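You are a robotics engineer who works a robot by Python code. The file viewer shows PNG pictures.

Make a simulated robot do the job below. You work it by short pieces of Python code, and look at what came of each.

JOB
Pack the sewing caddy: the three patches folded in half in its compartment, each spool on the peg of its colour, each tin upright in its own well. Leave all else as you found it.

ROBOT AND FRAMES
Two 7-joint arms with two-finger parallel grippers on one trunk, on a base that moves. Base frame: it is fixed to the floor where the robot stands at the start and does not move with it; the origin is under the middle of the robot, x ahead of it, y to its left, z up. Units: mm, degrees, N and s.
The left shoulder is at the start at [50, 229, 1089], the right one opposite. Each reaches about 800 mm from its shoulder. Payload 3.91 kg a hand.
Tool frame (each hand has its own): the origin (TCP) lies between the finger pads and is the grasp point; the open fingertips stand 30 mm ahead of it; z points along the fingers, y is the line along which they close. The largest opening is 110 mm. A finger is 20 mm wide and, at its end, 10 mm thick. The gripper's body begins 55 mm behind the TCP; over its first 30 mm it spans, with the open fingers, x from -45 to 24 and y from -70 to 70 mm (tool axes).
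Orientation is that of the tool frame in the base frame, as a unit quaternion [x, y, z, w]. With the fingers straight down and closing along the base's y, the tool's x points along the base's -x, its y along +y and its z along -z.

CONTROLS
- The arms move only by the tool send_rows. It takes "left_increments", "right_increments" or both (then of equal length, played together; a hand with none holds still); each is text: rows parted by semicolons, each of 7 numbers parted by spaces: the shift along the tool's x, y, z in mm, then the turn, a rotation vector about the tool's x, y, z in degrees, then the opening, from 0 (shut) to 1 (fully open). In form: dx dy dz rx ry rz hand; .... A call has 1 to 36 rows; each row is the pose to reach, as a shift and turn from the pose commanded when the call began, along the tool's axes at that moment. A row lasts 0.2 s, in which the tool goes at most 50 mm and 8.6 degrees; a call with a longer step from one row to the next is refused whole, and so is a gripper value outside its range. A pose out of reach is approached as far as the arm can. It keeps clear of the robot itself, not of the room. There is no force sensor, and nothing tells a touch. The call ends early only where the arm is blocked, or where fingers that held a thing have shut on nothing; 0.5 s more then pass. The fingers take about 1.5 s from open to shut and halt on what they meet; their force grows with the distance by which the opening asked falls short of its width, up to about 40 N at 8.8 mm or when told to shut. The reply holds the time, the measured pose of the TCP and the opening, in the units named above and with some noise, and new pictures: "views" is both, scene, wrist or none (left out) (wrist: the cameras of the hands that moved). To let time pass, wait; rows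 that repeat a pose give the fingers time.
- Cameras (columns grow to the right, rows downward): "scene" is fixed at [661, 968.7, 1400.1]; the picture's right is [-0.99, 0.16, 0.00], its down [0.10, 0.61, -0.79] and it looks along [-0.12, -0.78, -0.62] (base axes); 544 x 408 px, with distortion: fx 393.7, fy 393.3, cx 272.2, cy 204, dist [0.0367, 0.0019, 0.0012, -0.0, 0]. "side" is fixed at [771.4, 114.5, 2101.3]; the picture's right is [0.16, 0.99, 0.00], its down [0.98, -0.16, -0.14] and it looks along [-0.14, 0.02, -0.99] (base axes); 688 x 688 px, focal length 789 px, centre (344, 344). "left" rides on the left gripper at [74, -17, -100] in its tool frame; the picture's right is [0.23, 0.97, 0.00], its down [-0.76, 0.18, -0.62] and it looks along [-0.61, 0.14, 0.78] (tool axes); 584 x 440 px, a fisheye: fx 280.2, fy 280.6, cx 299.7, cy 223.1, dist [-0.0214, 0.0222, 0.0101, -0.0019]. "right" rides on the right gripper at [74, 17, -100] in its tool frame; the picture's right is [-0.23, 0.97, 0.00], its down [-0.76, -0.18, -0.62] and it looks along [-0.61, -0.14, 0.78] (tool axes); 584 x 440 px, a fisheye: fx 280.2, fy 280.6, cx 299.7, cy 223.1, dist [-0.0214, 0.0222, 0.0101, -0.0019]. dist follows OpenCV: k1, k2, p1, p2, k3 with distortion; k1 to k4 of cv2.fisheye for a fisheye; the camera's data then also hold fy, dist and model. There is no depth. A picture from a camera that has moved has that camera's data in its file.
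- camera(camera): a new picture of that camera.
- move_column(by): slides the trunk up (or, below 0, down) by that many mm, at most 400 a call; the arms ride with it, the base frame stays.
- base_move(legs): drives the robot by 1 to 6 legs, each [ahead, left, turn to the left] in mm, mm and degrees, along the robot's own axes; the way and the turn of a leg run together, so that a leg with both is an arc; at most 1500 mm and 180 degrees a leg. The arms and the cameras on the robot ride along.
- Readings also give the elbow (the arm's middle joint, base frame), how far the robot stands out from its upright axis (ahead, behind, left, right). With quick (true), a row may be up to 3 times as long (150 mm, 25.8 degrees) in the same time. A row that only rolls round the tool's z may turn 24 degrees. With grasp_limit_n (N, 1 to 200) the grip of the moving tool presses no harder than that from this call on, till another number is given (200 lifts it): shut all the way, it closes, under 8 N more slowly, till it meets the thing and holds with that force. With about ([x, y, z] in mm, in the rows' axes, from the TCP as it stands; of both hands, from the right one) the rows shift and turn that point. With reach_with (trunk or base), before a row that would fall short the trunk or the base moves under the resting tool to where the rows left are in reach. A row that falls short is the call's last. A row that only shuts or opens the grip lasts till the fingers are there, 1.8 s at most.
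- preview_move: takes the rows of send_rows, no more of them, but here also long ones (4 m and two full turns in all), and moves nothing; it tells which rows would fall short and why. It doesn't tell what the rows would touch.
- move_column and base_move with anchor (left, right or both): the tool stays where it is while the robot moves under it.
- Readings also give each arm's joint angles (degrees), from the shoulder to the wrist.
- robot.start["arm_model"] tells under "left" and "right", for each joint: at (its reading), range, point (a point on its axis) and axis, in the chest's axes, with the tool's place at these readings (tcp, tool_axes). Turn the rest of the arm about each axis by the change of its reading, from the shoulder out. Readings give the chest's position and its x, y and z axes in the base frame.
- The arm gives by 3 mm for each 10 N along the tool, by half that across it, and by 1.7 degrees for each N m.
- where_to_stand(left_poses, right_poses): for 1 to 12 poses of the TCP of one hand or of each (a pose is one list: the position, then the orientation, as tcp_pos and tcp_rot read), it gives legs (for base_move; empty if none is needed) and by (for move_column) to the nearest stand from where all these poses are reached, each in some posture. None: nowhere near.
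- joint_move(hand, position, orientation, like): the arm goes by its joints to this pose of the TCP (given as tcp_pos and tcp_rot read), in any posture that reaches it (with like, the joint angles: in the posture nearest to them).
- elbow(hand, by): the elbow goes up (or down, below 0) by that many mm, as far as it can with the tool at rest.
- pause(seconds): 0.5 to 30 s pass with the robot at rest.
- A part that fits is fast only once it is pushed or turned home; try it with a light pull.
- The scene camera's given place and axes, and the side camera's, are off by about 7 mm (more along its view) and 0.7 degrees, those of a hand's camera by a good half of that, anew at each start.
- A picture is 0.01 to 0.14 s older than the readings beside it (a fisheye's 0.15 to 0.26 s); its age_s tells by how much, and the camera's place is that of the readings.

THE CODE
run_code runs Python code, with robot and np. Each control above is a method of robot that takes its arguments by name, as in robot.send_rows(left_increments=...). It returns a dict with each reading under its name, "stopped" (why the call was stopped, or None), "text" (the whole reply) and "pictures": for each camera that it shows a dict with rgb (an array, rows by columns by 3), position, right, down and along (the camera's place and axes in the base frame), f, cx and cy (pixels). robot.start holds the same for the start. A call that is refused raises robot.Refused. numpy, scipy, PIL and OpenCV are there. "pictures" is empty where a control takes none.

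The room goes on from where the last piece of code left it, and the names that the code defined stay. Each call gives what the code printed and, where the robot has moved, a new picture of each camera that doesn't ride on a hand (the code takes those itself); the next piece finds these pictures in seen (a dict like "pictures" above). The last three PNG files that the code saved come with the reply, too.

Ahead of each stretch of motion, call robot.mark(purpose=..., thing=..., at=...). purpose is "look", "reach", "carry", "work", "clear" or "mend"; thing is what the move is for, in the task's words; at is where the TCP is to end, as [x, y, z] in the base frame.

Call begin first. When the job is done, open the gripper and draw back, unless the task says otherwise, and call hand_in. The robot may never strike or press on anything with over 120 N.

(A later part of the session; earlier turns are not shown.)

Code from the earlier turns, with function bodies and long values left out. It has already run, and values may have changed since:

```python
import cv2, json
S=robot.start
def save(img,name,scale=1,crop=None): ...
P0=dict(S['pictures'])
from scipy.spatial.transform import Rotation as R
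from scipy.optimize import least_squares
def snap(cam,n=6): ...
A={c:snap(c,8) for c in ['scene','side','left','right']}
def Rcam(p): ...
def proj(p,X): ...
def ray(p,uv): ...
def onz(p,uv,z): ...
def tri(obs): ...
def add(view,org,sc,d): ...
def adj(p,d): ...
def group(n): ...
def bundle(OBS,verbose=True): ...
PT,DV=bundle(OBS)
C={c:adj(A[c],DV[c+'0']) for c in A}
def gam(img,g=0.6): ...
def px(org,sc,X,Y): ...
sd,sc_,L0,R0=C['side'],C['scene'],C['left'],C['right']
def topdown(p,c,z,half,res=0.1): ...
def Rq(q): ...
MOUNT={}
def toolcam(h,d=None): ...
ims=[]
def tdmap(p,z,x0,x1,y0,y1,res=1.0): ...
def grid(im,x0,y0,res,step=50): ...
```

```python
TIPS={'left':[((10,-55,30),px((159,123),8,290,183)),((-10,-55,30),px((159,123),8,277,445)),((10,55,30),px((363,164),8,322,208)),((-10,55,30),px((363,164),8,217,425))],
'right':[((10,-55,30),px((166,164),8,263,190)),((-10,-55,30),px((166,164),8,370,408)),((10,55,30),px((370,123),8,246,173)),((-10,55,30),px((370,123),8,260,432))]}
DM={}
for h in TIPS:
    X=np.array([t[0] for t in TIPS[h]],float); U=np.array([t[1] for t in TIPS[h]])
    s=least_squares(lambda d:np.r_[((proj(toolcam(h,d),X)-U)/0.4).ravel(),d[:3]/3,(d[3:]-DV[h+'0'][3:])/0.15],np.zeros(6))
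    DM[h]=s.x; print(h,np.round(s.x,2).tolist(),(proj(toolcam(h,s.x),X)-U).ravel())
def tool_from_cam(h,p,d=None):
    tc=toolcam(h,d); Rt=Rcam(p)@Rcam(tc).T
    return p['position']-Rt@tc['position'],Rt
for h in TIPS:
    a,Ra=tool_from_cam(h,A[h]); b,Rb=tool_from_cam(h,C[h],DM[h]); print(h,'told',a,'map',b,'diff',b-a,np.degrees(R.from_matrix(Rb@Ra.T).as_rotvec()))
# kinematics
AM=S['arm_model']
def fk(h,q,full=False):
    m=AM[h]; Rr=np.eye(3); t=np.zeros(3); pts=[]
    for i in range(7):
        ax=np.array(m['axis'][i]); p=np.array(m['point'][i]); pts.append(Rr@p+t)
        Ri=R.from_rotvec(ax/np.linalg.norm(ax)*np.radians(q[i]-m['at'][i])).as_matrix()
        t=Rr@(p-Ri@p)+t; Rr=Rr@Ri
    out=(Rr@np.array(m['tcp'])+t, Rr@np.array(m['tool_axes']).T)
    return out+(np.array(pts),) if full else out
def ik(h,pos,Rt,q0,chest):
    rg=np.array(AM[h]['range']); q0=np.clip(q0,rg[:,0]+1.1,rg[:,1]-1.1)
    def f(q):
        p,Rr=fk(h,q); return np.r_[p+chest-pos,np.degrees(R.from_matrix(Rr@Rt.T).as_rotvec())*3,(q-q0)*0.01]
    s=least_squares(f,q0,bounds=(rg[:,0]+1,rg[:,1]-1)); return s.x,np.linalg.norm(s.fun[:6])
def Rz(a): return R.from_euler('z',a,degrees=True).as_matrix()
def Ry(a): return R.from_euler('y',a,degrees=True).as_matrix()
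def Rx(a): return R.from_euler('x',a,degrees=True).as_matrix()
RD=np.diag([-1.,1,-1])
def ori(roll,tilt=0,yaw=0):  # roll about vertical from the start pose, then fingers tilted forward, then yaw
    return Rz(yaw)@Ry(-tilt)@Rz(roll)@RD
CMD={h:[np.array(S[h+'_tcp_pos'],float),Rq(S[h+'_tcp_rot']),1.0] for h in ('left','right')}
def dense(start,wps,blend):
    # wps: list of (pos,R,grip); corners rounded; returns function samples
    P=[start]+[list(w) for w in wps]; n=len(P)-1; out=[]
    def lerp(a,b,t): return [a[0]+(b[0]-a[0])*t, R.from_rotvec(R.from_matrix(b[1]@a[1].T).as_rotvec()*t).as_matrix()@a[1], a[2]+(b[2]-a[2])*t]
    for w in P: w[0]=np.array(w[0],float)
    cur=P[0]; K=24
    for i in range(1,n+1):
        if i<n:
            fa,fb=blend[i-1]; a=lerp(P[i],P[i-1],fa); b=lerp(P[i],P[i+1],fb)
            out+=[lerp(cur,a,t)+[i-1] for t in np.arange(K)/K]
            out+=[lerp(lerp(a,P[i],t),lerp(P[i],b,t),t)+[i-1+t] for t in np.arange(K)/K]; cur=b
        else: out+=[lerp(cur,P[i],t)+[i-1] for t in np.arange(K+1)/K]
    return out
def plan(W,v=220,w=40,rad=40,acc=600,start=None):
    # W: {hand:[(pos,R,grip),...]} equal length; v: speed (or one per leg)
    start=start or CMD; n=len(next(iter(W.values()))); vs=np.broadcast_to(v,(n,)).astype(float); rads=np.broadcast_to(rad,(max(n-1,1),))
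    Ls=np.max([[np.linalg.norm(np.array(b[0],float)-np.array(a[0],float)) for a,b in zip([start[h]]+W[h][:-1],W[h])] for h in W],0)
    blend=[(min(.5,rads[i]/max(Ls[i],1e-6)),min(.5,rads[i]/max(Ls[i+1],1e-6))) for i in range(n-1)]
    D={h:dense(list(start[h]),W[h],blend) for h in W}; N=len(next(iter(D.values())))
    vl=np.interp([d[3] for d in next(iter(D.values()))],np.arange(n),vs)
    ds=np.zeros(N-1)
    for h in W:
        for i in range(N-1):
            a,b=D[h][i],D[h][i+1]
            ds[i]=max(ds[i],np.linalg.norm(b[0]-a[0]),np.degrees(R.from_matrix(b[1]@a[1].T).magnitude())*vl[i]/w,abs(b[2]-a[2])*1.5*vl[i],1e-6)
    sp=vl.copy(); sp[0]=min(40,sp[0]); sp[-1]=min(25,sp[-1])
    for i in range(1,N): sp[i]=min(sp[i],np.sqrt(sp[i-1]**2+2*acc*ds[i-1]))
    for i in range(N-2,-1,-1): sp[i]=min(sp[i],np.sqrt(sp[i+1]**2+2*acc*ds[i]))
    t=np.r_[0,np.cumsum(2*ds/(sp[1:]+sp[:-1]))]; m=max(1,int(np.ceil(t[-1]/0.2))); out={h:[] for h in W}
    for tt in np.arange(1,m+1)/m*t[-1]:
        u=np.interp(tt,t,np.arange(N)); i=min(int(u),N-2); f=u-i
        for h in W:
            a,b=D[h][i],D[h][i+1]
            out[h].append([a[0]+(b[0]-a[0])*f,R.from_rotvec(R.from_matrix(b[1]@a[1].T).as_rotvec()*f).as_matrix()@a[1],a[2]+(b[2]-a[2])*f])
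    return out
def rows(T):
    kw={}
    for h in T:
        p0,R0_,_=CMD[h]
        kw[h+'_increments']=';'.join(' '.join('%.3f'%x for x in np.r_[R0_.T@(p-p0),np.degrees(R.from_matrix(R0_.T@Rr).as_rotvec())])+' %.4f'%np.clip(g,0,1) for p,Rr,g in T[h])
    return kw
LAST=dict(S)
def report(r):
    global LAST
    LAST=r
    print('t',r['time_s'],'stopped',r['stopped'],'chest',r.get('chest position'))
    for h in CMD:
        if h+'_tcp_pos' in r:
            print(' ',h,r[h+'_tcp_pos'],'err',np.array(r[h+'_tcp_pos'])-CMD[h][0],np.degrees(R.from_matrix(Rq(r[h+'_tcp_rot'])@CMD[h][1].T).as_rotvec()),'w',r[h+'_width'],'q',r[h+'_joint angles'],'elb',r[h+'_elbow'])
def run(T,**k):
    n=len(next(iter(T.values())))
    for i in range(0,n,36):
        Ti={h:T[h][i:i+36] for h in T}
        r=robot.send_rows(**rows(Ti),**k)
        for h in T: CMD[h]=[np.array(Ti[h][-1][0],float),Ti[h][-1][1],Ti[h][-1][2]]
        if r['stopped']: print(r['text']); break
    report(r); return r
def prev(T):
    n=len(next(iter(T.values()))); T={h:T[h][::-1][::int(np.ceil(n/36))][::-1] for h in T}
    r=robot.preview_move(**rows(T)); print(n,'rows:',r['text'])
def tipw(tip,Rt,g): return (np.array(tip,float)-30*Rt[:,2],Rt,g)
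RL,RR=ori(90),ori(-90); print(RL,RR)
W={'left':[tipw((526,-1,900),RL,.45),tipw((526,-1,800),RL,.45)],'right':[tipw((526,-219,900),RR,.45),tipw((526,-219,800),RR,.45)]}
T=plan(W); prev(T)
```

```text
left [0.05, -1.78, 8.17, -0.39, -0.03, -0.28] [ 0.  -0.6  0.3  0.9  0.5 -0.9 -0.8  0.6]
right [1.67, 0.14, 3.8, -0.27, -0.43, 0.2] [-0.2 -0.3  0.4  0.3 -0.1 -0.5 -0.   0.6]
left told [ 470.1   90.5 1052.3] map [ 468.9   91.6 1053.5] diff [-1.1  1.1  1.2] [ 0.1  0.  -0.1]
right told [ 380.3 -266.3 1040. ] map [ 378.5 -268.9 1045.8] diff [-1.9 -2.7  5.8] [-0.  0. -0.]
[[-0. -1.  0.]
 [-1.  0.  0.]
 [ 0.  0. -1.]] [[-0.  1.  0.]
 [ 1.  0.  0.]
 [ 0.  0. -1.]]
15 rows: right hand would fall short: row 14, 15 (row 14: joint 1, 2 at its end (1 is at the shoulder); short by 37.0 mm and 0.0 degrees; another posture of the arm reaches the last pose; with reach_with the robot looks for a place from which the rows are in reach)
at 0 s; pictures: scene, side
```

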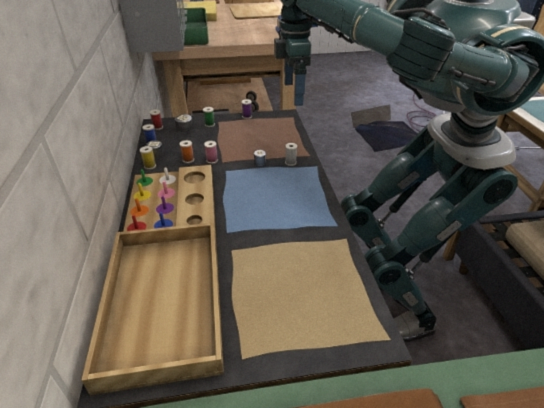

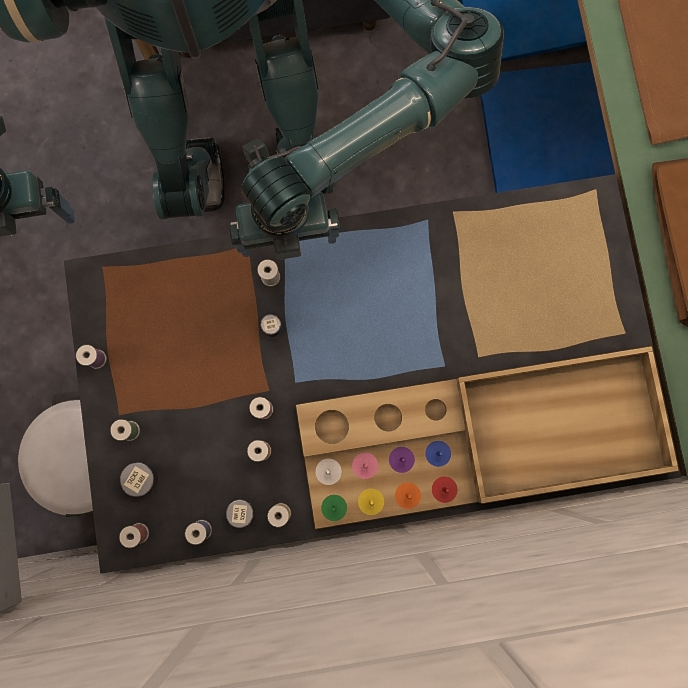

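```python
ch0=np.array([0,0,1088.8])
def show(h,name,w,q0,ch):
    q,e=ik(h,w[0],w[1],np.array(q0,float),ch); pts=fk(h,q,True)[2]+ch
    print(h,name,'e%.1f'%e,np.round(q).astype(int),'elb',np.round(pts[3]).astype(int),'d',int(np.linalg.norm(pts[5]-pts[1]))); return q
for seed in ([90,30,90,85,70,95,30],[90,30,-90,85,-70,95,30],[70,40,60,85,70,95,0],[70,40,-60,85,70,95,0]):
    show('right','pre',tipw((526,-219,900),RR,1),seed,ch0)
qL=show('left','pre',tipw((526,-1,900),RL,1),[111,26,-92,87,-70,98,-27],ch0)
print(np.linalg.norm(np.diff(np.array(AM['left']['point'])[[1,3,5]],axis=0),axis=1))
qr=[90,30,90,85,70,95,30]
for base in ([200,300],[220,300],[200,330]):
    ch=np.array(base+[1088.8]); print(base)
    show('right','lay0',tipw((850,370,920),ori(-90,30),1),qr,ch)
    show('right','lay1',tipw((750,370,818),ori(-90,30),1),qr,ch)
    show('left','lay0',tipw((850,590,920),ori(90,30),1),qL,ch)
    show('left','lay1',tipw((750,590,818),ori(90,30),1),qL,ch)
    show('right','blue',tipw((521,80,800),RR,1),qr,ch); show('left','blue',tipw((535,300,800),RL,1),qL,ch)
    show('right','tan',tipw((526,380,800),RR,1),qr,ch); show('left','tan',tipw((526,600,800),RL,1),qL,ch)
    for k in ['s_red','s_purple','s_white','p_red']:
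        show('right',k,(PT[k]*[1,1,0]+[0,0,845],ori(180,35)),[60,30,60,85,70,50,0],ch)
```

```text
right pre e114.3 [131 -22 146 110  96  52 171] elb [ 282 -123 1266] d 381
right pre e0.0 [ 95  40 -92  85 -86  92 -46] elb [ 298 -415 1110] d 477
right pre e114.3 [131 -22 146 110  96  52 171] elb [ 282 -123 1266] d 381
right pre e0.0 [ 107   39 -111   85  -76   82  -47] elb [ 295 -408 1157] d 477
left pre e0.0 [ 99   7 -98  67 -79  87 -31] elb [ 357  247 1134] d 529
[310.7 300.6]
[200, 300]
right lay0 e210.4 [ 96 -22 146  44 124  50 171] elb [ 542  177 1105] d 580
right lay1 e226.3 [ 91 -22 146  56 120  67 171] elb [ 542  177 1075] d 556
left lay0 e0.0 [ 100   46 -102   80 -100   62  -52] elb [ 478  737 1126] d 494
left lay1 e0.0 [  91   59 -107  105 -119   56  -33] elb [ 426  785 1088] d 402
right blue e65.9 [125 -22 146 133  93  55 171] elb [ 499  177 1242] d 277
left blue e0.0 [  91   15 -104  113  -94   76    8] elb [ 554  591 1092] d 372
right tan e289.6 [105 -22 146 115  97  95 171] elb [ 536  177 1149] d 359
left tan e0.0 [  93   77 -109  130 -100   78  -36] elb [ 340  826 1087] d 293
right s_red e0.0 [ 80   8  90  47 129  66 -64] elb [ 550    9 1035] d 574
right s_purple e0.0 [ 62   5  88 108 151 111 -98] elb [521  26 944] d 391
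right s_white e84.6 [ -1 -22  16 143 163 114 -30] elb [264 182 799] d 231
right p_red e0.0 [ 47 -22  -6  63 159  78  15] elb [472 189 906] d 541
[220, 300]
right lay0 e218.4 [100 -22 146  50 121  58 171] elb [ 560  177 1121] d 569
right lay1 e234.2 [ 92 -22 146  61 118  72 171] elb [ 562  177 1083] d 545
left lay0 e0.0 [ 101   49 -102   86 -102   63  -49] elb [ 486  749 1126] d 474
left lay1 e0.0 [  91   62 -106  110 -121   57  -31] elb [ 433  794 1086] d 383
right blue e64.2 [126 -22 146 136  92  55 171] elb [ 517  177 1245] d 264
left blue e0.0 [  91   15 -104  116  -95   77   12] elb [ 575  590 1089] d 357
right tan e290.7 [107 -22 146 123  96  94 171] elb [ 553  177 1160] d 326
left tan e0.0 [  92   80 -109  134 -101   78  -34] elb [ 345  831 1086] d 274
right s_red e0.0 [ 78   5  87  56 134  70 -67] elb [ 571   26 1025] d 557
right s_purple e0.0 [  61    6   89  110  151  114 -101] elb [538  20 941] d 382
right s_white e99.2 [ -3 -22  16 143 163 114 -30] elb [274 182 799] d 231
right p_red e0.0 [ 42 -22  -8  70 159  81  15] elb [478 190 891] d 523
[200, 330]
right lay0 e198.6 [103 -22 146  55 121  56 171] elb [ 538  207 1137] d 558
right lay1 e212.2 [ 96 -22 146  67 118  70 171] elb [ 542  207 1103] d 530
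left lay0 e0.0 [ 101   42 -103   80 -101   63  -48] elb [ 489  754 1129] d 491
left lay1 e0.0 [  91   55 -106  106 -121   58  -28] elb [ 443  803 1087] d 399
right blue e46.1 [126 -22 146 134  93  50 171] elb [ 497  207 1245] d 277
left blue e0.0 [  91   10 -104  108  -93   76    9] elb [ 559  591 1092] d 391
right tan e265.5 [108 -22 146 120  96  92 171] elb [ 532  207 1164] d 340
left tan e0.0 [  93   71 -109  131 -100   77  -29] elb [ 368  846 1089] d 287
right s_red e0.0 [ 81  15  95  37 124  63 -63] elb [ 540    0 1044] d 590
right s_purple e0.0 [  65   10   90  101  148  108 -101] elb [523  28 961] d 417
right s_white e82.1 [  3 -22  24 143 163 114 -37] elb [281 210 800] d 231
right p_red e0.0 [ 45 -22  -1  67 158  79   9] elb [467 217 900] d 531
at 0 s; pictures: none, as the robot has not moved
```

```python
qr=[95,40,-92,85,-86,92,-46]
for base in ([200,300],[200,330]):
    ch=np.array(base+[1088.8]); print(base)
    show('right','lay0',tipw((850,370,920),ori(-90,30),1),qr,ch)
    show('right','lay1',tipw((750,370,818),ori(-90,30),1),qr,ch)
    show('right','blue',tipw((521,80,800),RR,1),qr,ch)
    show('right','tan',tipw((526,380,800),RR,1),qr,ch)
    for k in ['s_red','s_purple','s_white','p_red','p_white','tS','wS']:
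        show('right',k,(PT[k]*[1,1,0]+[0,0,845],ori(180,35)),[80,30,-80,85,-86,60,20],ch)
def q4(Rt): return R.from_matrix(Rt).as_quat().tolist()
def pose(w): return list(map(float,w[0]))+q4(w[1])
print(robot.where_to_stand(left_poses=[pose(tipw((850,590,920),ori(90,30),1)),pose(tipw((526,600,800),RL,1)),pose(tipw((535,300,800),RL,1))],right_poses=[pose(tipw((850,370,920),ori(-90,30),1)),pose(tipw((526,380,800),RR,1)),pose(tipw((521,80,800),RR,1))])['text'])
# swing of the right arm between the two postures
qa=np.array(S['right_joint angles']); qb,_=ik('right',*tipw((526,-219,900),RR,1)[:2],np.array(qr,float),ch0)
for t in np.linspace(0,1,9):
    p,Rr,pts=fk('right',qa+(qb-qa)*t,True); print(np.round(p+ch0),np.round(pts[3]+ch0),np.round(Rr[:,2],2).tolist())
```

```text
[200, 300]
right lay0 e0.0 [  96   -8  -97   48 -106   72  -30] elb [ 553  135 1118] d 574
right lay1 e0.0 [  85    1  -98   78 -124   76   -6] elb [ 559   85 1058] d 497
right blue e0.0 [  84   63  -99  133 -102   81  -18] elb [ 409 -195 1069] d 279
right tan e0.0 [ 83   2 -96 101 -98  85  10] elb [ 558   82 1047] d 419
right s_red e0.0 [ 75  54 -80  47 -90  48 -10] elb [ 442 -169 1041] d 574
right s_purple e0.0 [ 75 110 -96 108 -89  34  -4] elb [ 164 -227 1110] d 391
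right s_white e80.7 [ 119   89 -145  143 -124   55   59] elb [ 273 -239 1083] d 231
right p_red e0.0 [  82    9  -93   63 -126   64   64] elb [ 556   42 1044] d 541
right p_white e0.0 [  75   43  -85   94 -131   65   58] elb [ 481 -127 1028] d 446
right tS e18.3 [  95   78 -120  143 -142   64   79] elb [ 333 -228 1087] d 231
right wS e0.0 [  76   19  -89   98 -138   82   82] elb [ 540  -12 1015] d 431
[200, 330]
right lay0 e0.0 [  96   -2  -96   55 -107   72  -29] elb [ 558  131 1118] d 559
right lay1 e0.0 [  84    7  -97   84 -125   76   -6] elb [ 558   84 1056] d 480
right blue e0.0 [  85   69 -100  133 -102   81  -25] elb [ 380 -180 1073] d 280
right tan e0.0 [ 82   7 -96 106 -99  86  10] elb [ 557   82 1046] d 398
right s_red e0.0 [ 75  52 -77  37 -85  50 -20] elb [ 452 -130 1039] d 590
right s_purple e0.0 [ 77 109 -98 101 -81  35 -14] elb [ 167 -198 1104] d 417
right s_white e70.4 [ 107  108 -132  143 -121   50   38] elb [ 177 -199 1052] d 231
right p_red e0.0 [  81   14  -92   67 -127   64   63] elb [ 552   45 1041] d 531
right p_white e0.0 [  74   47  -84   94 -129   62   55] elb [ 468 -113 1030] d 446
right tS e12.3 [  88   87 -112  143 -141   60   70] elb [ 285 -208 1080] d 231
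right wS e0.0 [  75   24  -88  101 -139   81   80] elb [ 530   -9 1013] d 417
legs: None
by: None
[ 380. -267. 1040.] [ 148. -447. 1287.] [-0.01, 0.0, -1.0]
[ 383. -356. 1051.] [  90. -490. 1253.] [0.09, 0.08, -0.99]
[ 377. -417. 1031.] [  56. -520. 1197.] [0.15, 0.19, -0.97]
[ 380. -438.  988.] [  53. -536. 1134.] [0.17, 0.31, -0.94]
[ 401. -420.  942.] [  80. -538. 1078.] [0.13, 0.41, -0.9]
[ 433. -372.  910.] [ 131. -525. 1042.] [0.06, 0.46, -0.89]
[ 467. -311.  897.] [ 194. -499. 1035.] [-0.03, 0.41, -0.91]
[ 497. -255.  904.] [ 254. -461. 1059.] [-0.06, 0.26, -0.96]
[ 526. -219.  930.] [ 298. -415. 1110.] [0.0, -0.0, -1.0]
at 0 s; pictures: scene, side
```

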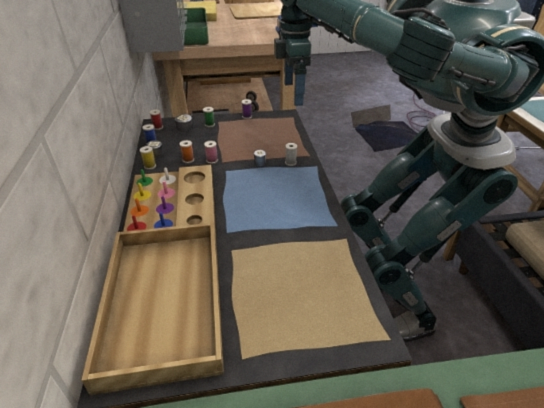

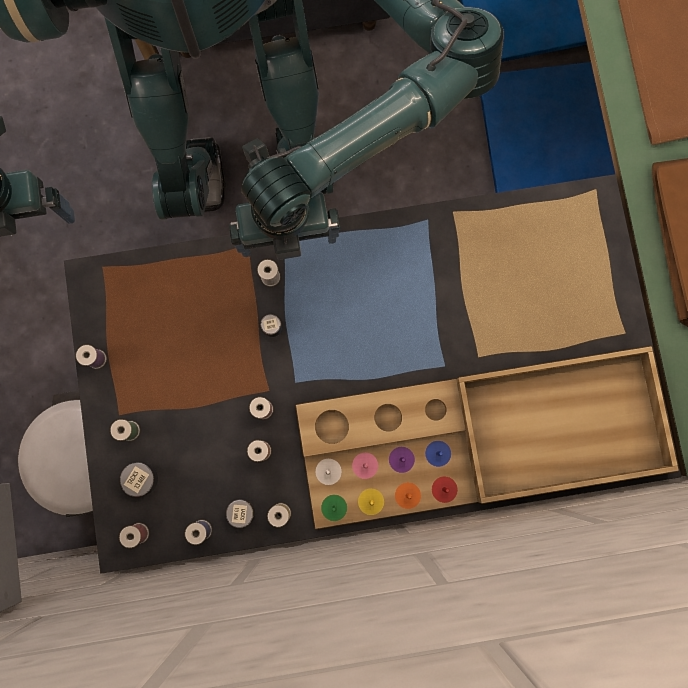

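```python
def wts(L,Rr):
    k={}
    if L: k['left_poses']=[pose(w) for w in L]
    if Rr: k['right_poses']=[pose(w) for w in Rr]
    return robot.where_to_stand(**k)['text'].replace('\n',' ')
l0,r0=tipw((850,590,920),ori(90,30),1),tipw((850,370,920),ori(-90,30),1)
l1,r1=tipw((750,590,818),ori(90,30),1),tipw((750,370,818),ori(-90,30),1)
lt,rt=tipw((526,600,800),RL,1),tipw((526,380,800),RR,1)
lb,rb=tipw((535,300,800),RL,1),tipw((521,80,800),RR,1)
print('r0',wts([],[r0])); print('l0',wts([l0],[]))
print('lay',wts([l0,l1],[r0,r1])); print('tan',wts([lt],[rt])); print('blue',wts([lb],[rb]))
print('lay+tan',wts([l0,lt],[r0,rt])); print('lay+blue',wts([l0,lb],[r0,rb]))
print('brown',wts([tipw((526,-1,800),RL,1)],[tipw((526,-219,800),RR,1)]))
```

```text
r0 legs: [[150.0, 375.0, 0.0], [0.0, 0.0, 30.0]] by: 0.0
l0 legs: [[225.0, 225.0, 0.0]] by: 0.0
lay legs: None by: None
tan legs: [[225.0, 225.0, 0.0]] by: 0.0
blue legs: [[150.0, 0.0, 0.0]] by: 0.0
lay+tan legs: None by: None
lay+blue legs: None by: None
brown legs: [[75.0, 0.0, 0.0]] by: 0.0
at 0 s; pictures: scene, side
```

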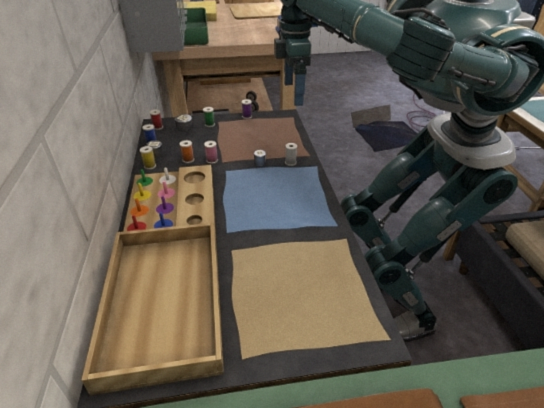

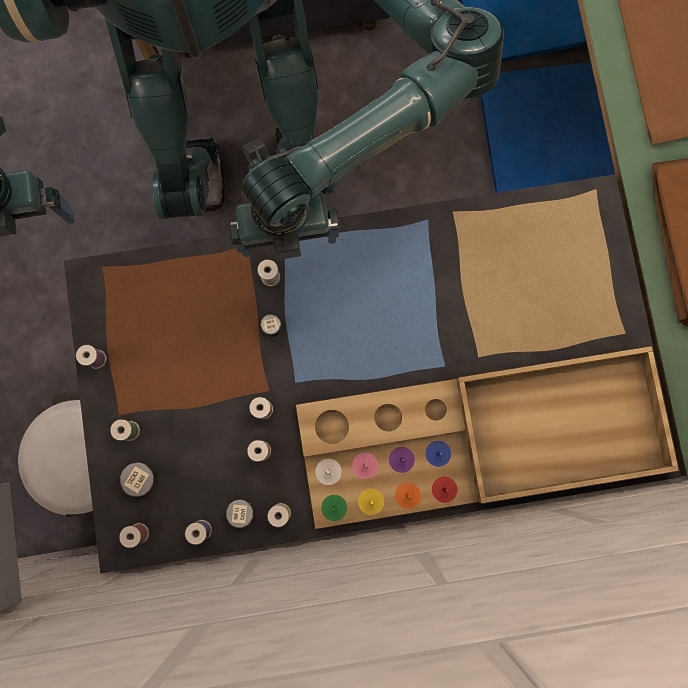

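```python
w=tipw((526,-216,935),RR,1)
robot.mark(purpose='reach',thing='brown patch',at=list(map(float,w[0])))
q,_=ik('right',w[0],w[1],np.array([98,40,-95,85,-84,90,-46.]),ch0); print(q)
r=robot.joint_move(hand='right',position=list(map(float,w[0])),orientation=q4(w[1]),like=list(map(float,q)))
CMD['right']=[w[0],w[1],1.0]; report(r); print(r['text'])
W={'left':[tipw((526,-1,900),RL,.45),tipw((526,-1,800),RL,.45)],'right':[tipw((526,-219,900),RR,.45),tipw((526,-219,800),RR,.45)]}
prev(plan(W))
for b in ([200,300],[200,350],[220,380]):
    b=np.array(b+[0]); print(b)
    def pair(x,yc,z,tilt,g=0,half=110): return tipw(np.array((x,yc+half,z))-b,ori(90,tilt),g),tipw(np.array((x,yc-half,z))-b,ori(-90,tilt),g)
    seq=[pair(700,b[1]-50,980,0),pair(760,480,970,30),pair(850,480,925,30),pair(750,480,818,30),pair(700,480,900,30),pair(526,490,880,0),pair(526,490,800,0),pair(526,490,950,0),pair(528,190,900,0),pair(528,190,800,0)]
    prev(plan({'left':[s[0] for s in seq],'right':[s[1] for s in seq]}))
```

```text
[100.6  39.5 -94.1  83.8 -82.2  93.5 -45.7]
t 4.4 stopped None chest [-0.0, 0.0, 1089.1]
  left [470.3, 90.2, 1052.8] err [ 0.  -0.1  0.2] [0. 0. 0.] w 110.0 q [111.5, 25.8, -92.0, 87.5, -70.6, 97.9, -117.2] elb [318.0, 346.1, 1193.9]
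  right [525.5, -215.9, 965.2] err [-0.5  0.1  0.2] [ 0.1 -0.1  0.2] w 110.0 q [99.3, 39.6, -92.1, 84.0, -83.3, 94.4, -45.7] elb [298.1, -410.8, 1128.8]
time_s: 4.4
left_tcp_pos: [470.3, 90.2, 1052.8]
left_tcp_rot: [-0.001, 1.0, -0.004, -0.001]
left_width: 110.0
left_joint angles: [111.5, 25.8, -92.0, 87.5, -70.6, 97.9, -117.2]
left_elbow: [318.0, 346.1, 1193.9]
right_tcp_pos: [525.5, -215.9, 965.2]
right_tcp_rot: [0.706, 0.708, 0.001, 0.0]
right_width: 110.0
right_joint angles: [99.3, 39.6, -92.1, 84.0, -83.3, 94.4, -45.7]
right_elbow: [298.1, -410.8, 1128.8]
trunk travel left (down, up): [-309.0, 194.0]
robot x, y, heading: [2.6, -1.6, 0.1]
stands out: [600.0, 300.0, 410.0, 480.0]
chest position: [-0.0, 0.0, 1089.1]
chest axes: [[1.0, 0.0, 0.0001], [0.0, 1.0, 0.0], [-0.0001, 0.0, 1.0]]
15 rows: every row is in reach
[200 300   0]
40 rows: every row is in reach
[200 350   0]
39 rows: every row is in reach
[220 380   0]
39 rows: every row is in reach
at 4 s; pictures: scene, side
```

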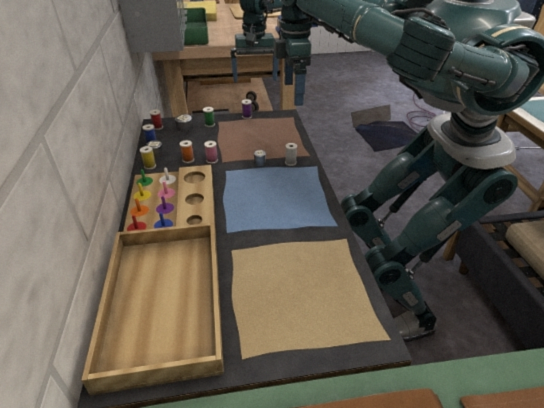

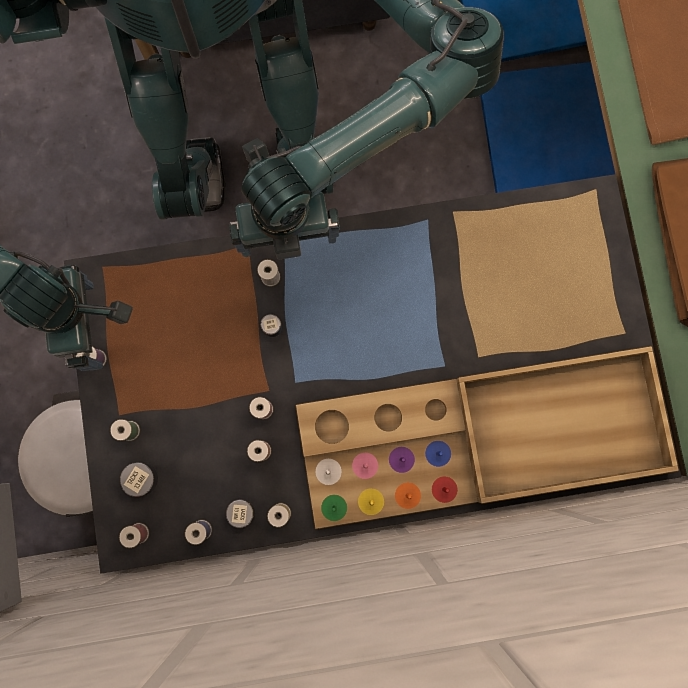

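```python
print('cam end',onz(sd,(131,315),1075),onz(sd,(108,312),1075))
W={'left':[tipw((526,-1,920),RL,.55),tipw((526,-1,858),RL,.5)],'right':[tipw((526,-217,895),RR,.55),tipw((526,-217,858),RR,.5)]}
robot.mark(purpose='reach',thing='brown patch',at=[526,-1,830])
run(plan(W))
B={c:snap(c,4) for c in ('left','right')}
save(B['left']['rgb'],'l.png',2); save(B['right']['rgb'],'r.png',2)
```

```text
cam end [[ 548.5 -127.3 1075. ]] [[ 539.6 -156.7 1075. ]]
t 7.6 stopped None chest [0.1, 0.0, 1088.9]
  left [525.8, -1.1, 887.4] err [-0.2 -0.1 -0.6] [0.  0.2 0. ] w 56.8 q [98.7, 6.0, -106.6, 67.7, -75.8, 79.0, -30.9] elb [358.1, 242.0, 1129.8]
  right [526.2, -217.3, 888.0] err [ 0.2 -0.3  0. ] [ 0.1 -0.1  0.2] w 56.8 q [91.7, 40.3, -94.5, 85.2, -88.4, 86.6, -45.5] elb [299.0, -413.9, 1095.0]
at 8 s; pictures: scene, side, l.png, r.png
```

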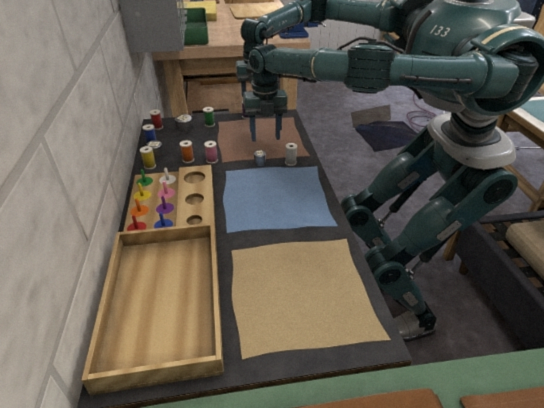

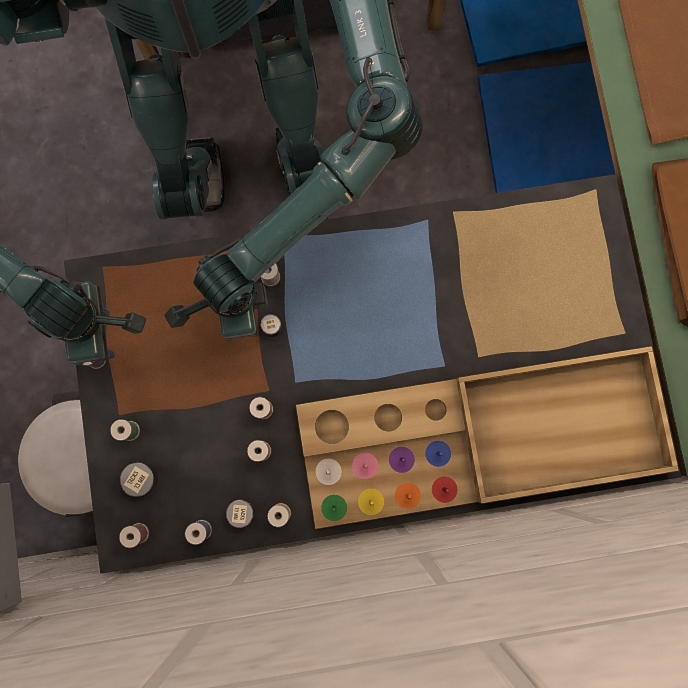

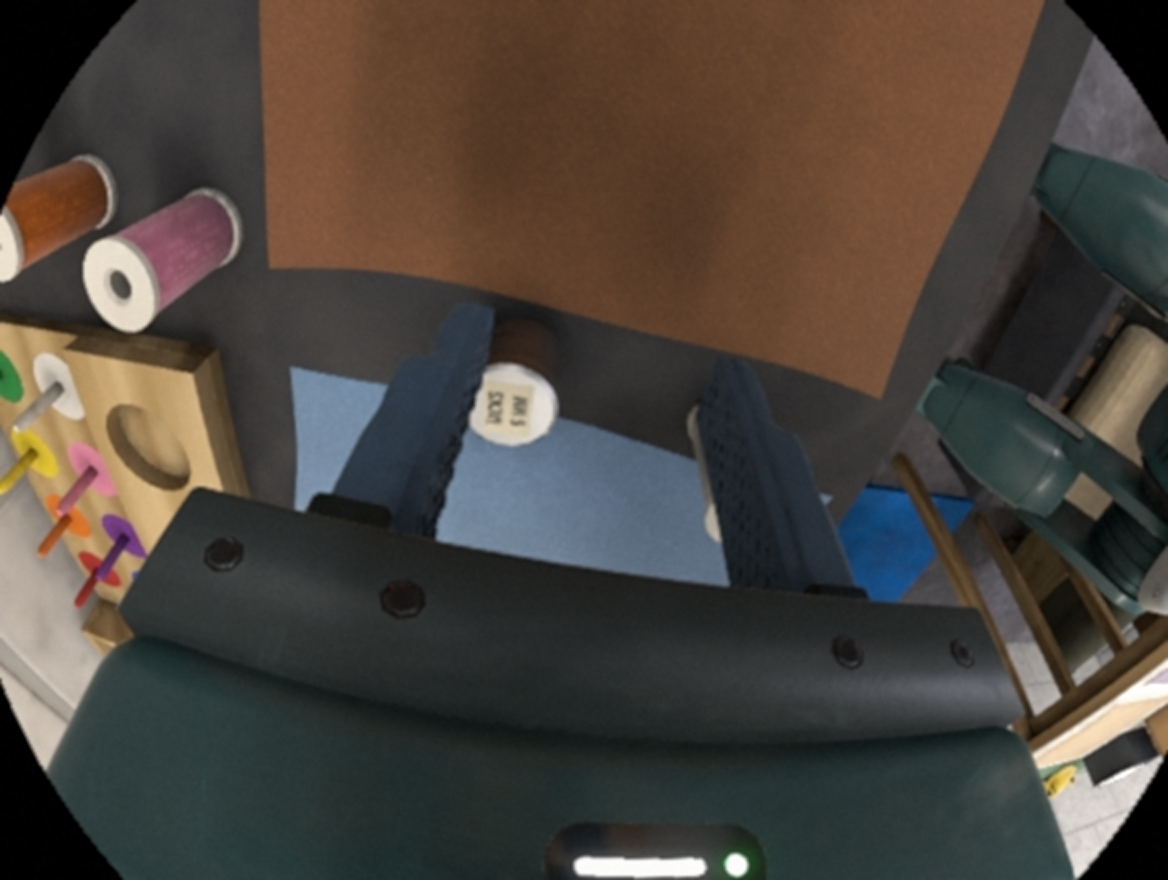

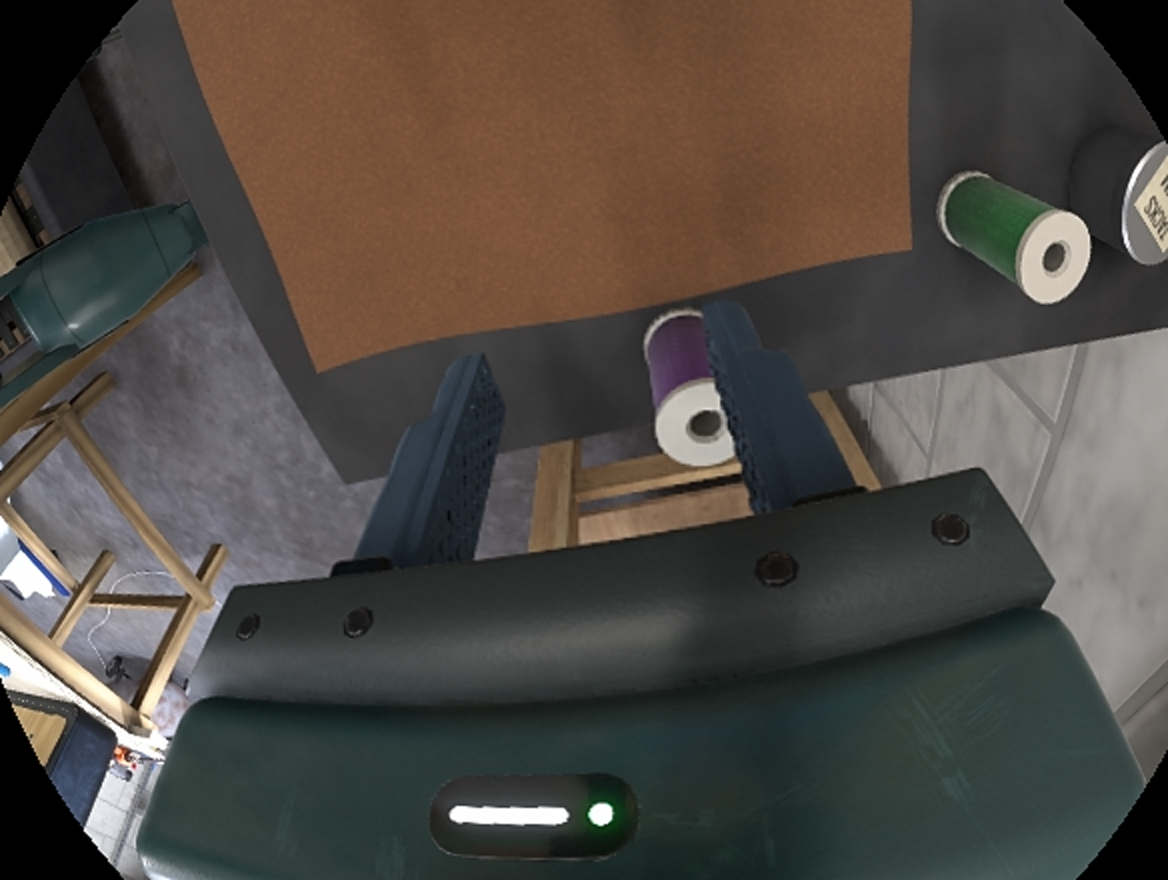

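```python
def locate(h,p,obs,sig=0.6,rs=0.4,quiet=False):
    X=np.array([PT[k] if isinstance(k,str) else k for k,_ in obs],float); U=np.array([u for _,u in obs],float)
    s=least_squares(lambda d:np.r_[((proj(adj(p,d),X)-U)/sig).ravel(),(d[:3]-DM[h][:3])/8,(d[3:]-DM[h][3:])/rs],DM[h],loss='soft_l1')
    q=adj(p,s.x); a,Ra=tool_from_cam(h,p); b,Rb=tool_from_cam(h,q,DM[h])
    if not quiet: print(h,'told',a,'map',b,'diff',b-a,'rot',np.round(np.degrees(R.from_matrix(Rb@Ra.T).as_rotvec()),2).tolist(),'res',(proj(q,X)-U).ravel())
    return q,b-a
def o2(d,org=(0,0),sc=2): return [(k,px(org,sc,*v)) for k,v in d.items()]
dl=dict(br_fl=(269,267),br_nl=(880,398),s_pink=(122,283),bl_fr=(291,367),tS=(514,404),blk_nr=(193,372),wL=(149,446),d_white=(58,386),d_pink=(91,469),d_purple=(121,537))
dr=dict(br_nr=(317,373),br_fr=(912,250),s_green=(1054,257),s_purple=(704,423),t_nr=(346,484))
ql,offL=locate('left',B['left'],o2(dl)); qr_,offR=locate('right',B['right'],o2(dr))
ims=[]
for h,q in (('left',ql),('right',qr_)):
    ims.append(grid(tdmap(q,800.4,380,700,-280,60,0.6),380,-280,0.6,20))
save(np.hstack(ims),'a.png')
```

```text
left told [525.7  -0.3 887.5] map [526.2  -0.7 890.2] diff [ 0.5 -0.4  2.7] rot [0.23, 0.19, 0.11] res [ 1.7 -0.4 -0.   0.3 -0.2 -0.2 -0.1 -0.6 -0.6  0.2  0.6 -0.5 -0.8  0.5 -0.4  0.3  0.2  0.6  1.1 -0.1]
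right told [ 526.4 -217.5  888. ] map [ 526.6 -222.   896.5] diff [ 0.1 -4.4  8.5] rot [0.49, -0.28, -0.47] res [ 0.1 -0.  -0.8 -0.3  0.2  0.   0.3  1.1 -0.2 -1. ]
at 8 s; pictures: a.png
```

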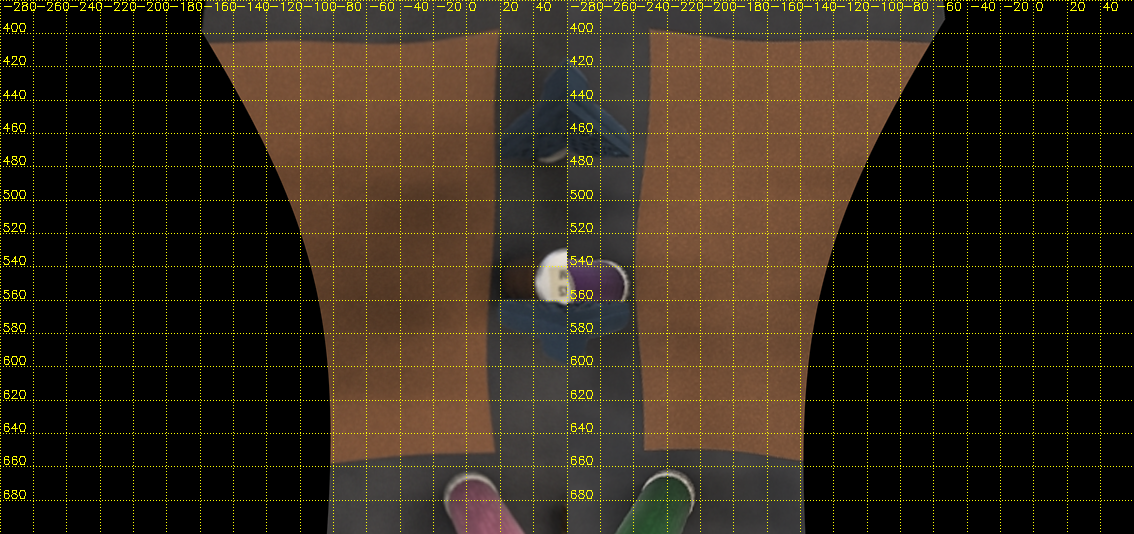

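```python
W={'left':[tipw((525.5,-2,812),RL,.5),tipw((525.5,-2,796.5),RL,.5)],'right':[tipw((526,-215,807),RR,.5),tipw((526,-215,791.5),RR,.5)]}
run(plan(W,v=[120,35]))
B={c:snap(c,3) for c in ('left','right')}
save(np.hstack([B['left']['rgb'][60:320,130:450],B['right']['rgb'][60:320,130:450]]),'l.png',2.4)
```

```text
t 9.6 stopped None chest [-1.6, 0.3, 1088.9]
  left [527.5, -1.6, 833.6] err [2.  0.4 7.1] [-0.  -0.2  0.2] w 54.1 q [93.1, 4.7, -109.0, 65.4, -79.2, 74.4, -31.2] elb [361.0, 236.0, 1099.0]
  right [524.8, -215.2, 828.3] err [-1.2 -0.2  6.8] [0.1 0.2 0.3] w 53.6 q [85.6, 39.1, -96.3, 83.3, -92.0, 80.7, -45.8] elb [302.1, -409.1, 1066.8]
at 10 s; pictures: scene, side, l.png
```

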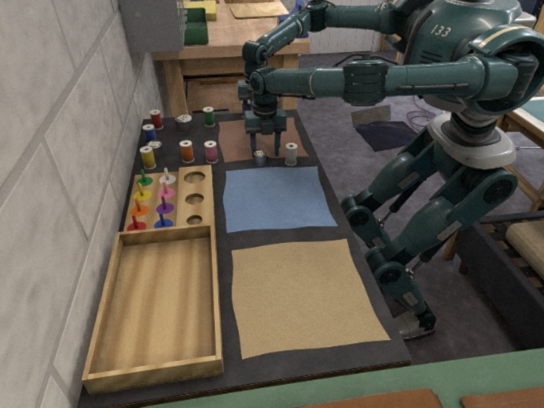

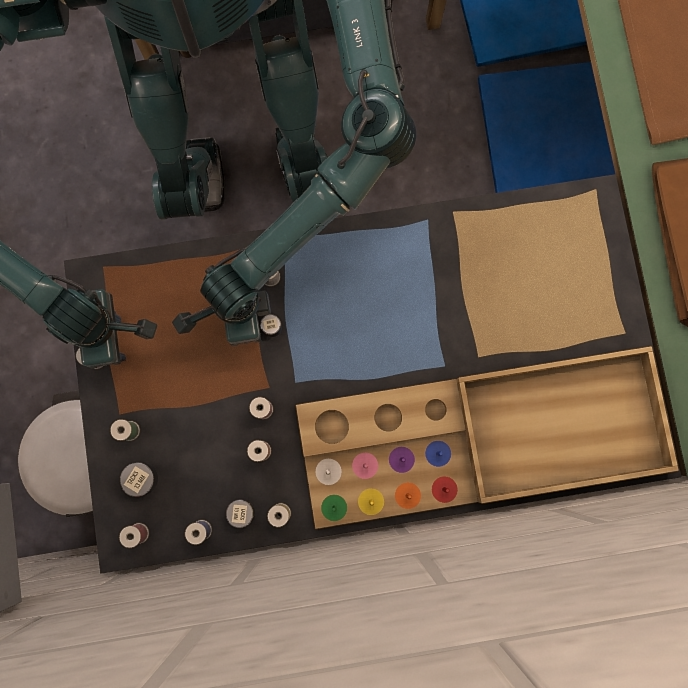

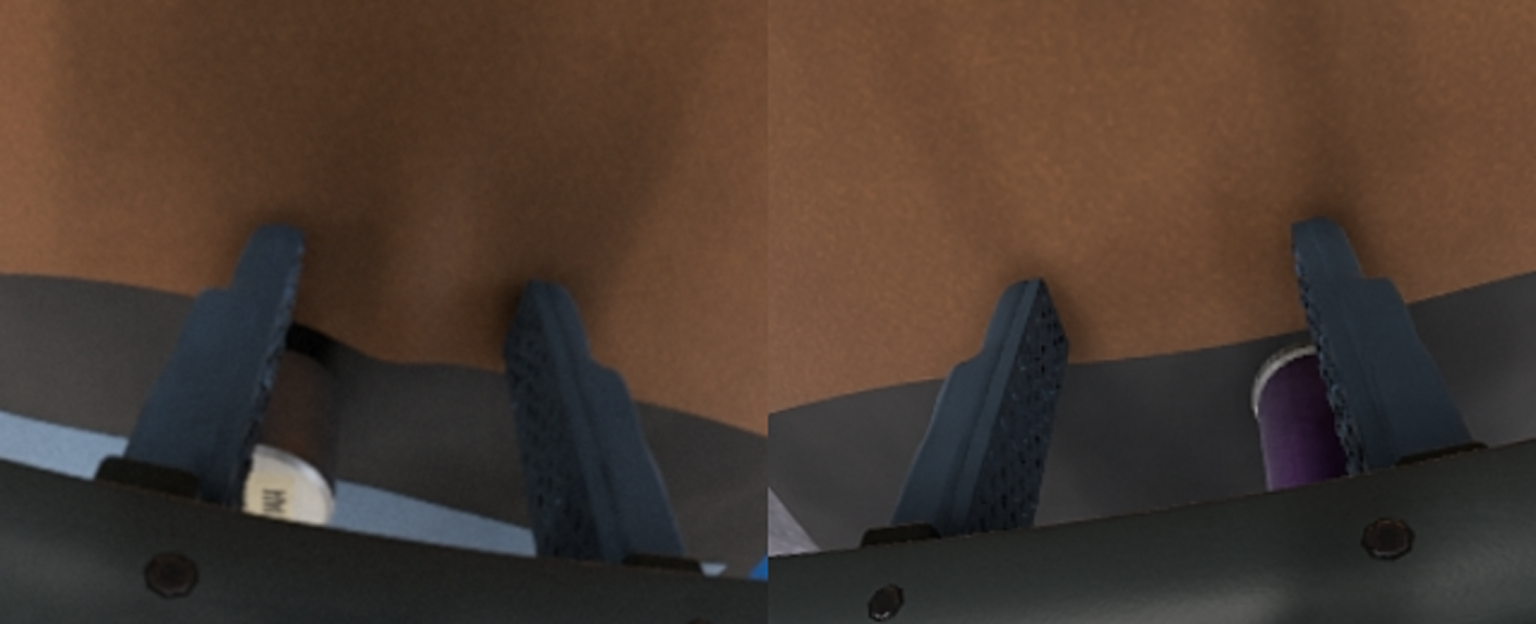

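```python
robot.mark(purpose='work',thing='brown patch',at=[526,-2,832])
gs=[.44,.36,.28,.2,.12,.04,0,0]
T={'left':[list(tipw((525.5,-2,z),RL,g)) for g,z in zip(gs,[799.5,800.5,800.5,800.5,800.5,800.5,800.5,800.5])],
   'right':[list(tipw((526,-215,z),RR,g)) for g,z in zip(gs,[794.3,795.3,795.3,795.3,795.3,795.3,795.3,795.3])]}
run(T)
def hands(n=2,name='l.png'):
    global B
    B={c:snap(c,n) for c in ('left','right')}
    save(np.hstack([B['left']['rgb'][0:330,60:520],B['right']['rgb'][0:330,60:520]]),name,1.7)
hands()
```

```text
t 12.6 stopped None chest [-0.7, 0.4, 1088.4]
  left [525.9, -2.3, 833.6] err [ 0.4 -0.3  3.1] [ 0.2 -0.   0.2] w 2.1 q [94.3, 4.4, -110.7, 65.8, -77.4, 73.5, -31.0] elb [360.0, 234.1, 1105.1]
  right [526.0, -214.4, 828.4] err [0.  0.6 3.1] [ 0.  -0.2  0.2] w 2.1 q [85.7, 39.1, -96.4, 83.5, -92.3, 80.6, -45.4] elb [302.1, -409.1, 1066.8]
at 13 s; pictures: scene, side, l.png
```

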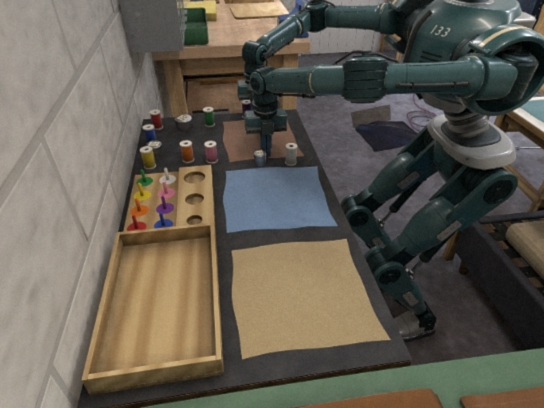

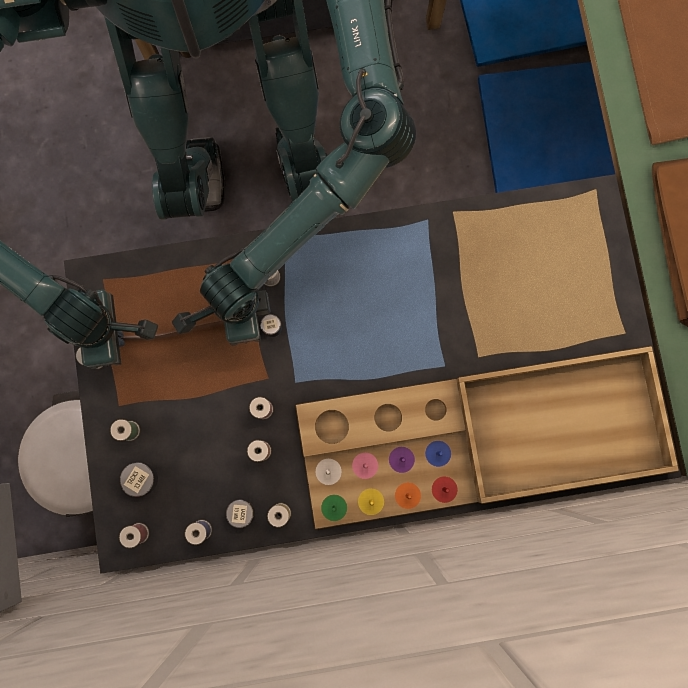

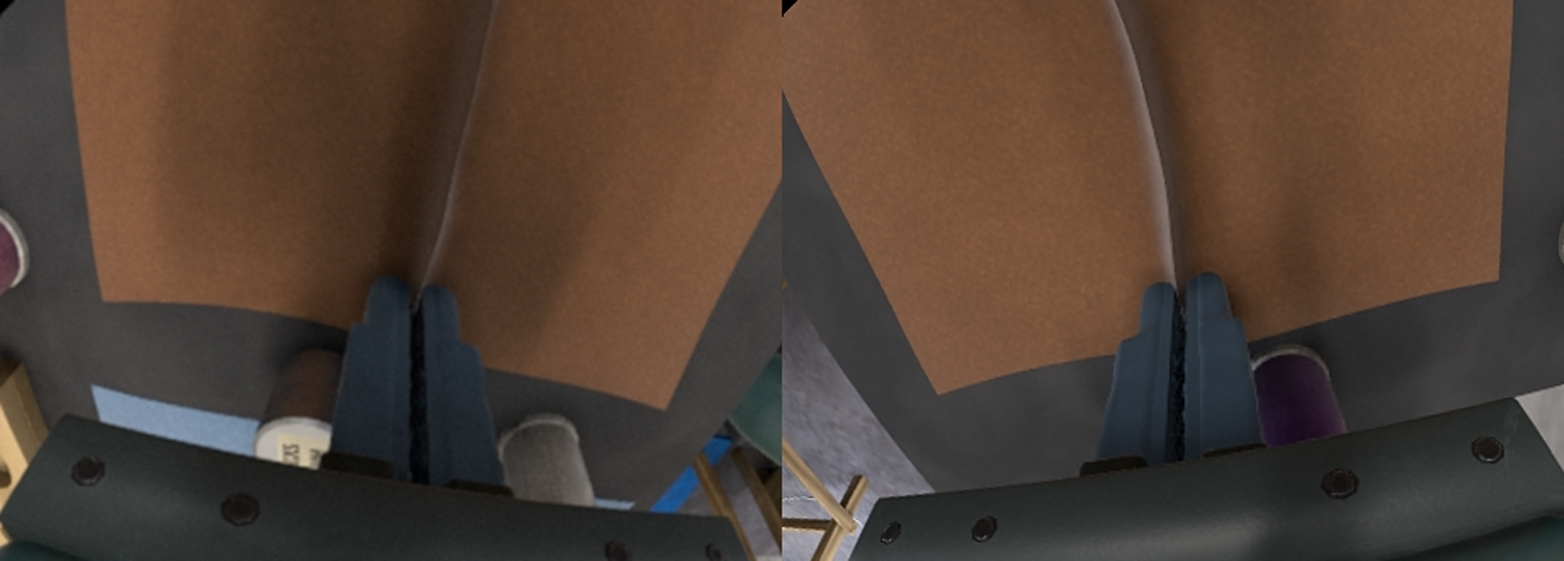

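```python
def sidecam(n=2):
    return adj(snap('side',n),DV['side0'])
def scenecam(n=2):
    return adj(snap('scene',n),DV['scene0'])
print(onz(sd,[(103,279),(119,404),(267,378)],800.4))
robot.mark(purpose='work',thing='brown patch',at=[526,-2,1020])
W={'left':[tipw((525.5,-2,920),RL,0),tipw((525.5,-2,990),RL,0)],'right':[tipw((526,-215,915),RR,0),tipw((526,-215,985),RR,0)]}
run(plan(W,v=[100,130]))
hands()
save(scenecam()['rgb'],'s.png',5,(190,20,350,190))
```

```text
[[ 420.  -231.1  800.4]
 [ 632.8 -230.5  800.4]
 [ 629.8   15.9  800.4]]
t 15.0 stopped None chest [-0.3, -0.0, 1088.1]
  left [525.3, -2.0, 1020.6] err [-0.2  0.   0.6] [0.2 0.2 0. ] w 2.1 q [110.3, 4.7, -100.5, 62.0, -68.0, 92.4, -34.2] elb [343.3, 234.9, 1192.0]
  right [526.0, -215.4, 1015.3] err [ 0.  -0.4  0.3] [-0.3 -0.   0.2] w 2.1 q [103.4, 37.9, -89.4, 80.8, -81.0, 100.6, -46.4] elb [299.9, -404.1, 1148.2]
at 15 s; pictures: scene, side, l.png, s.png
```

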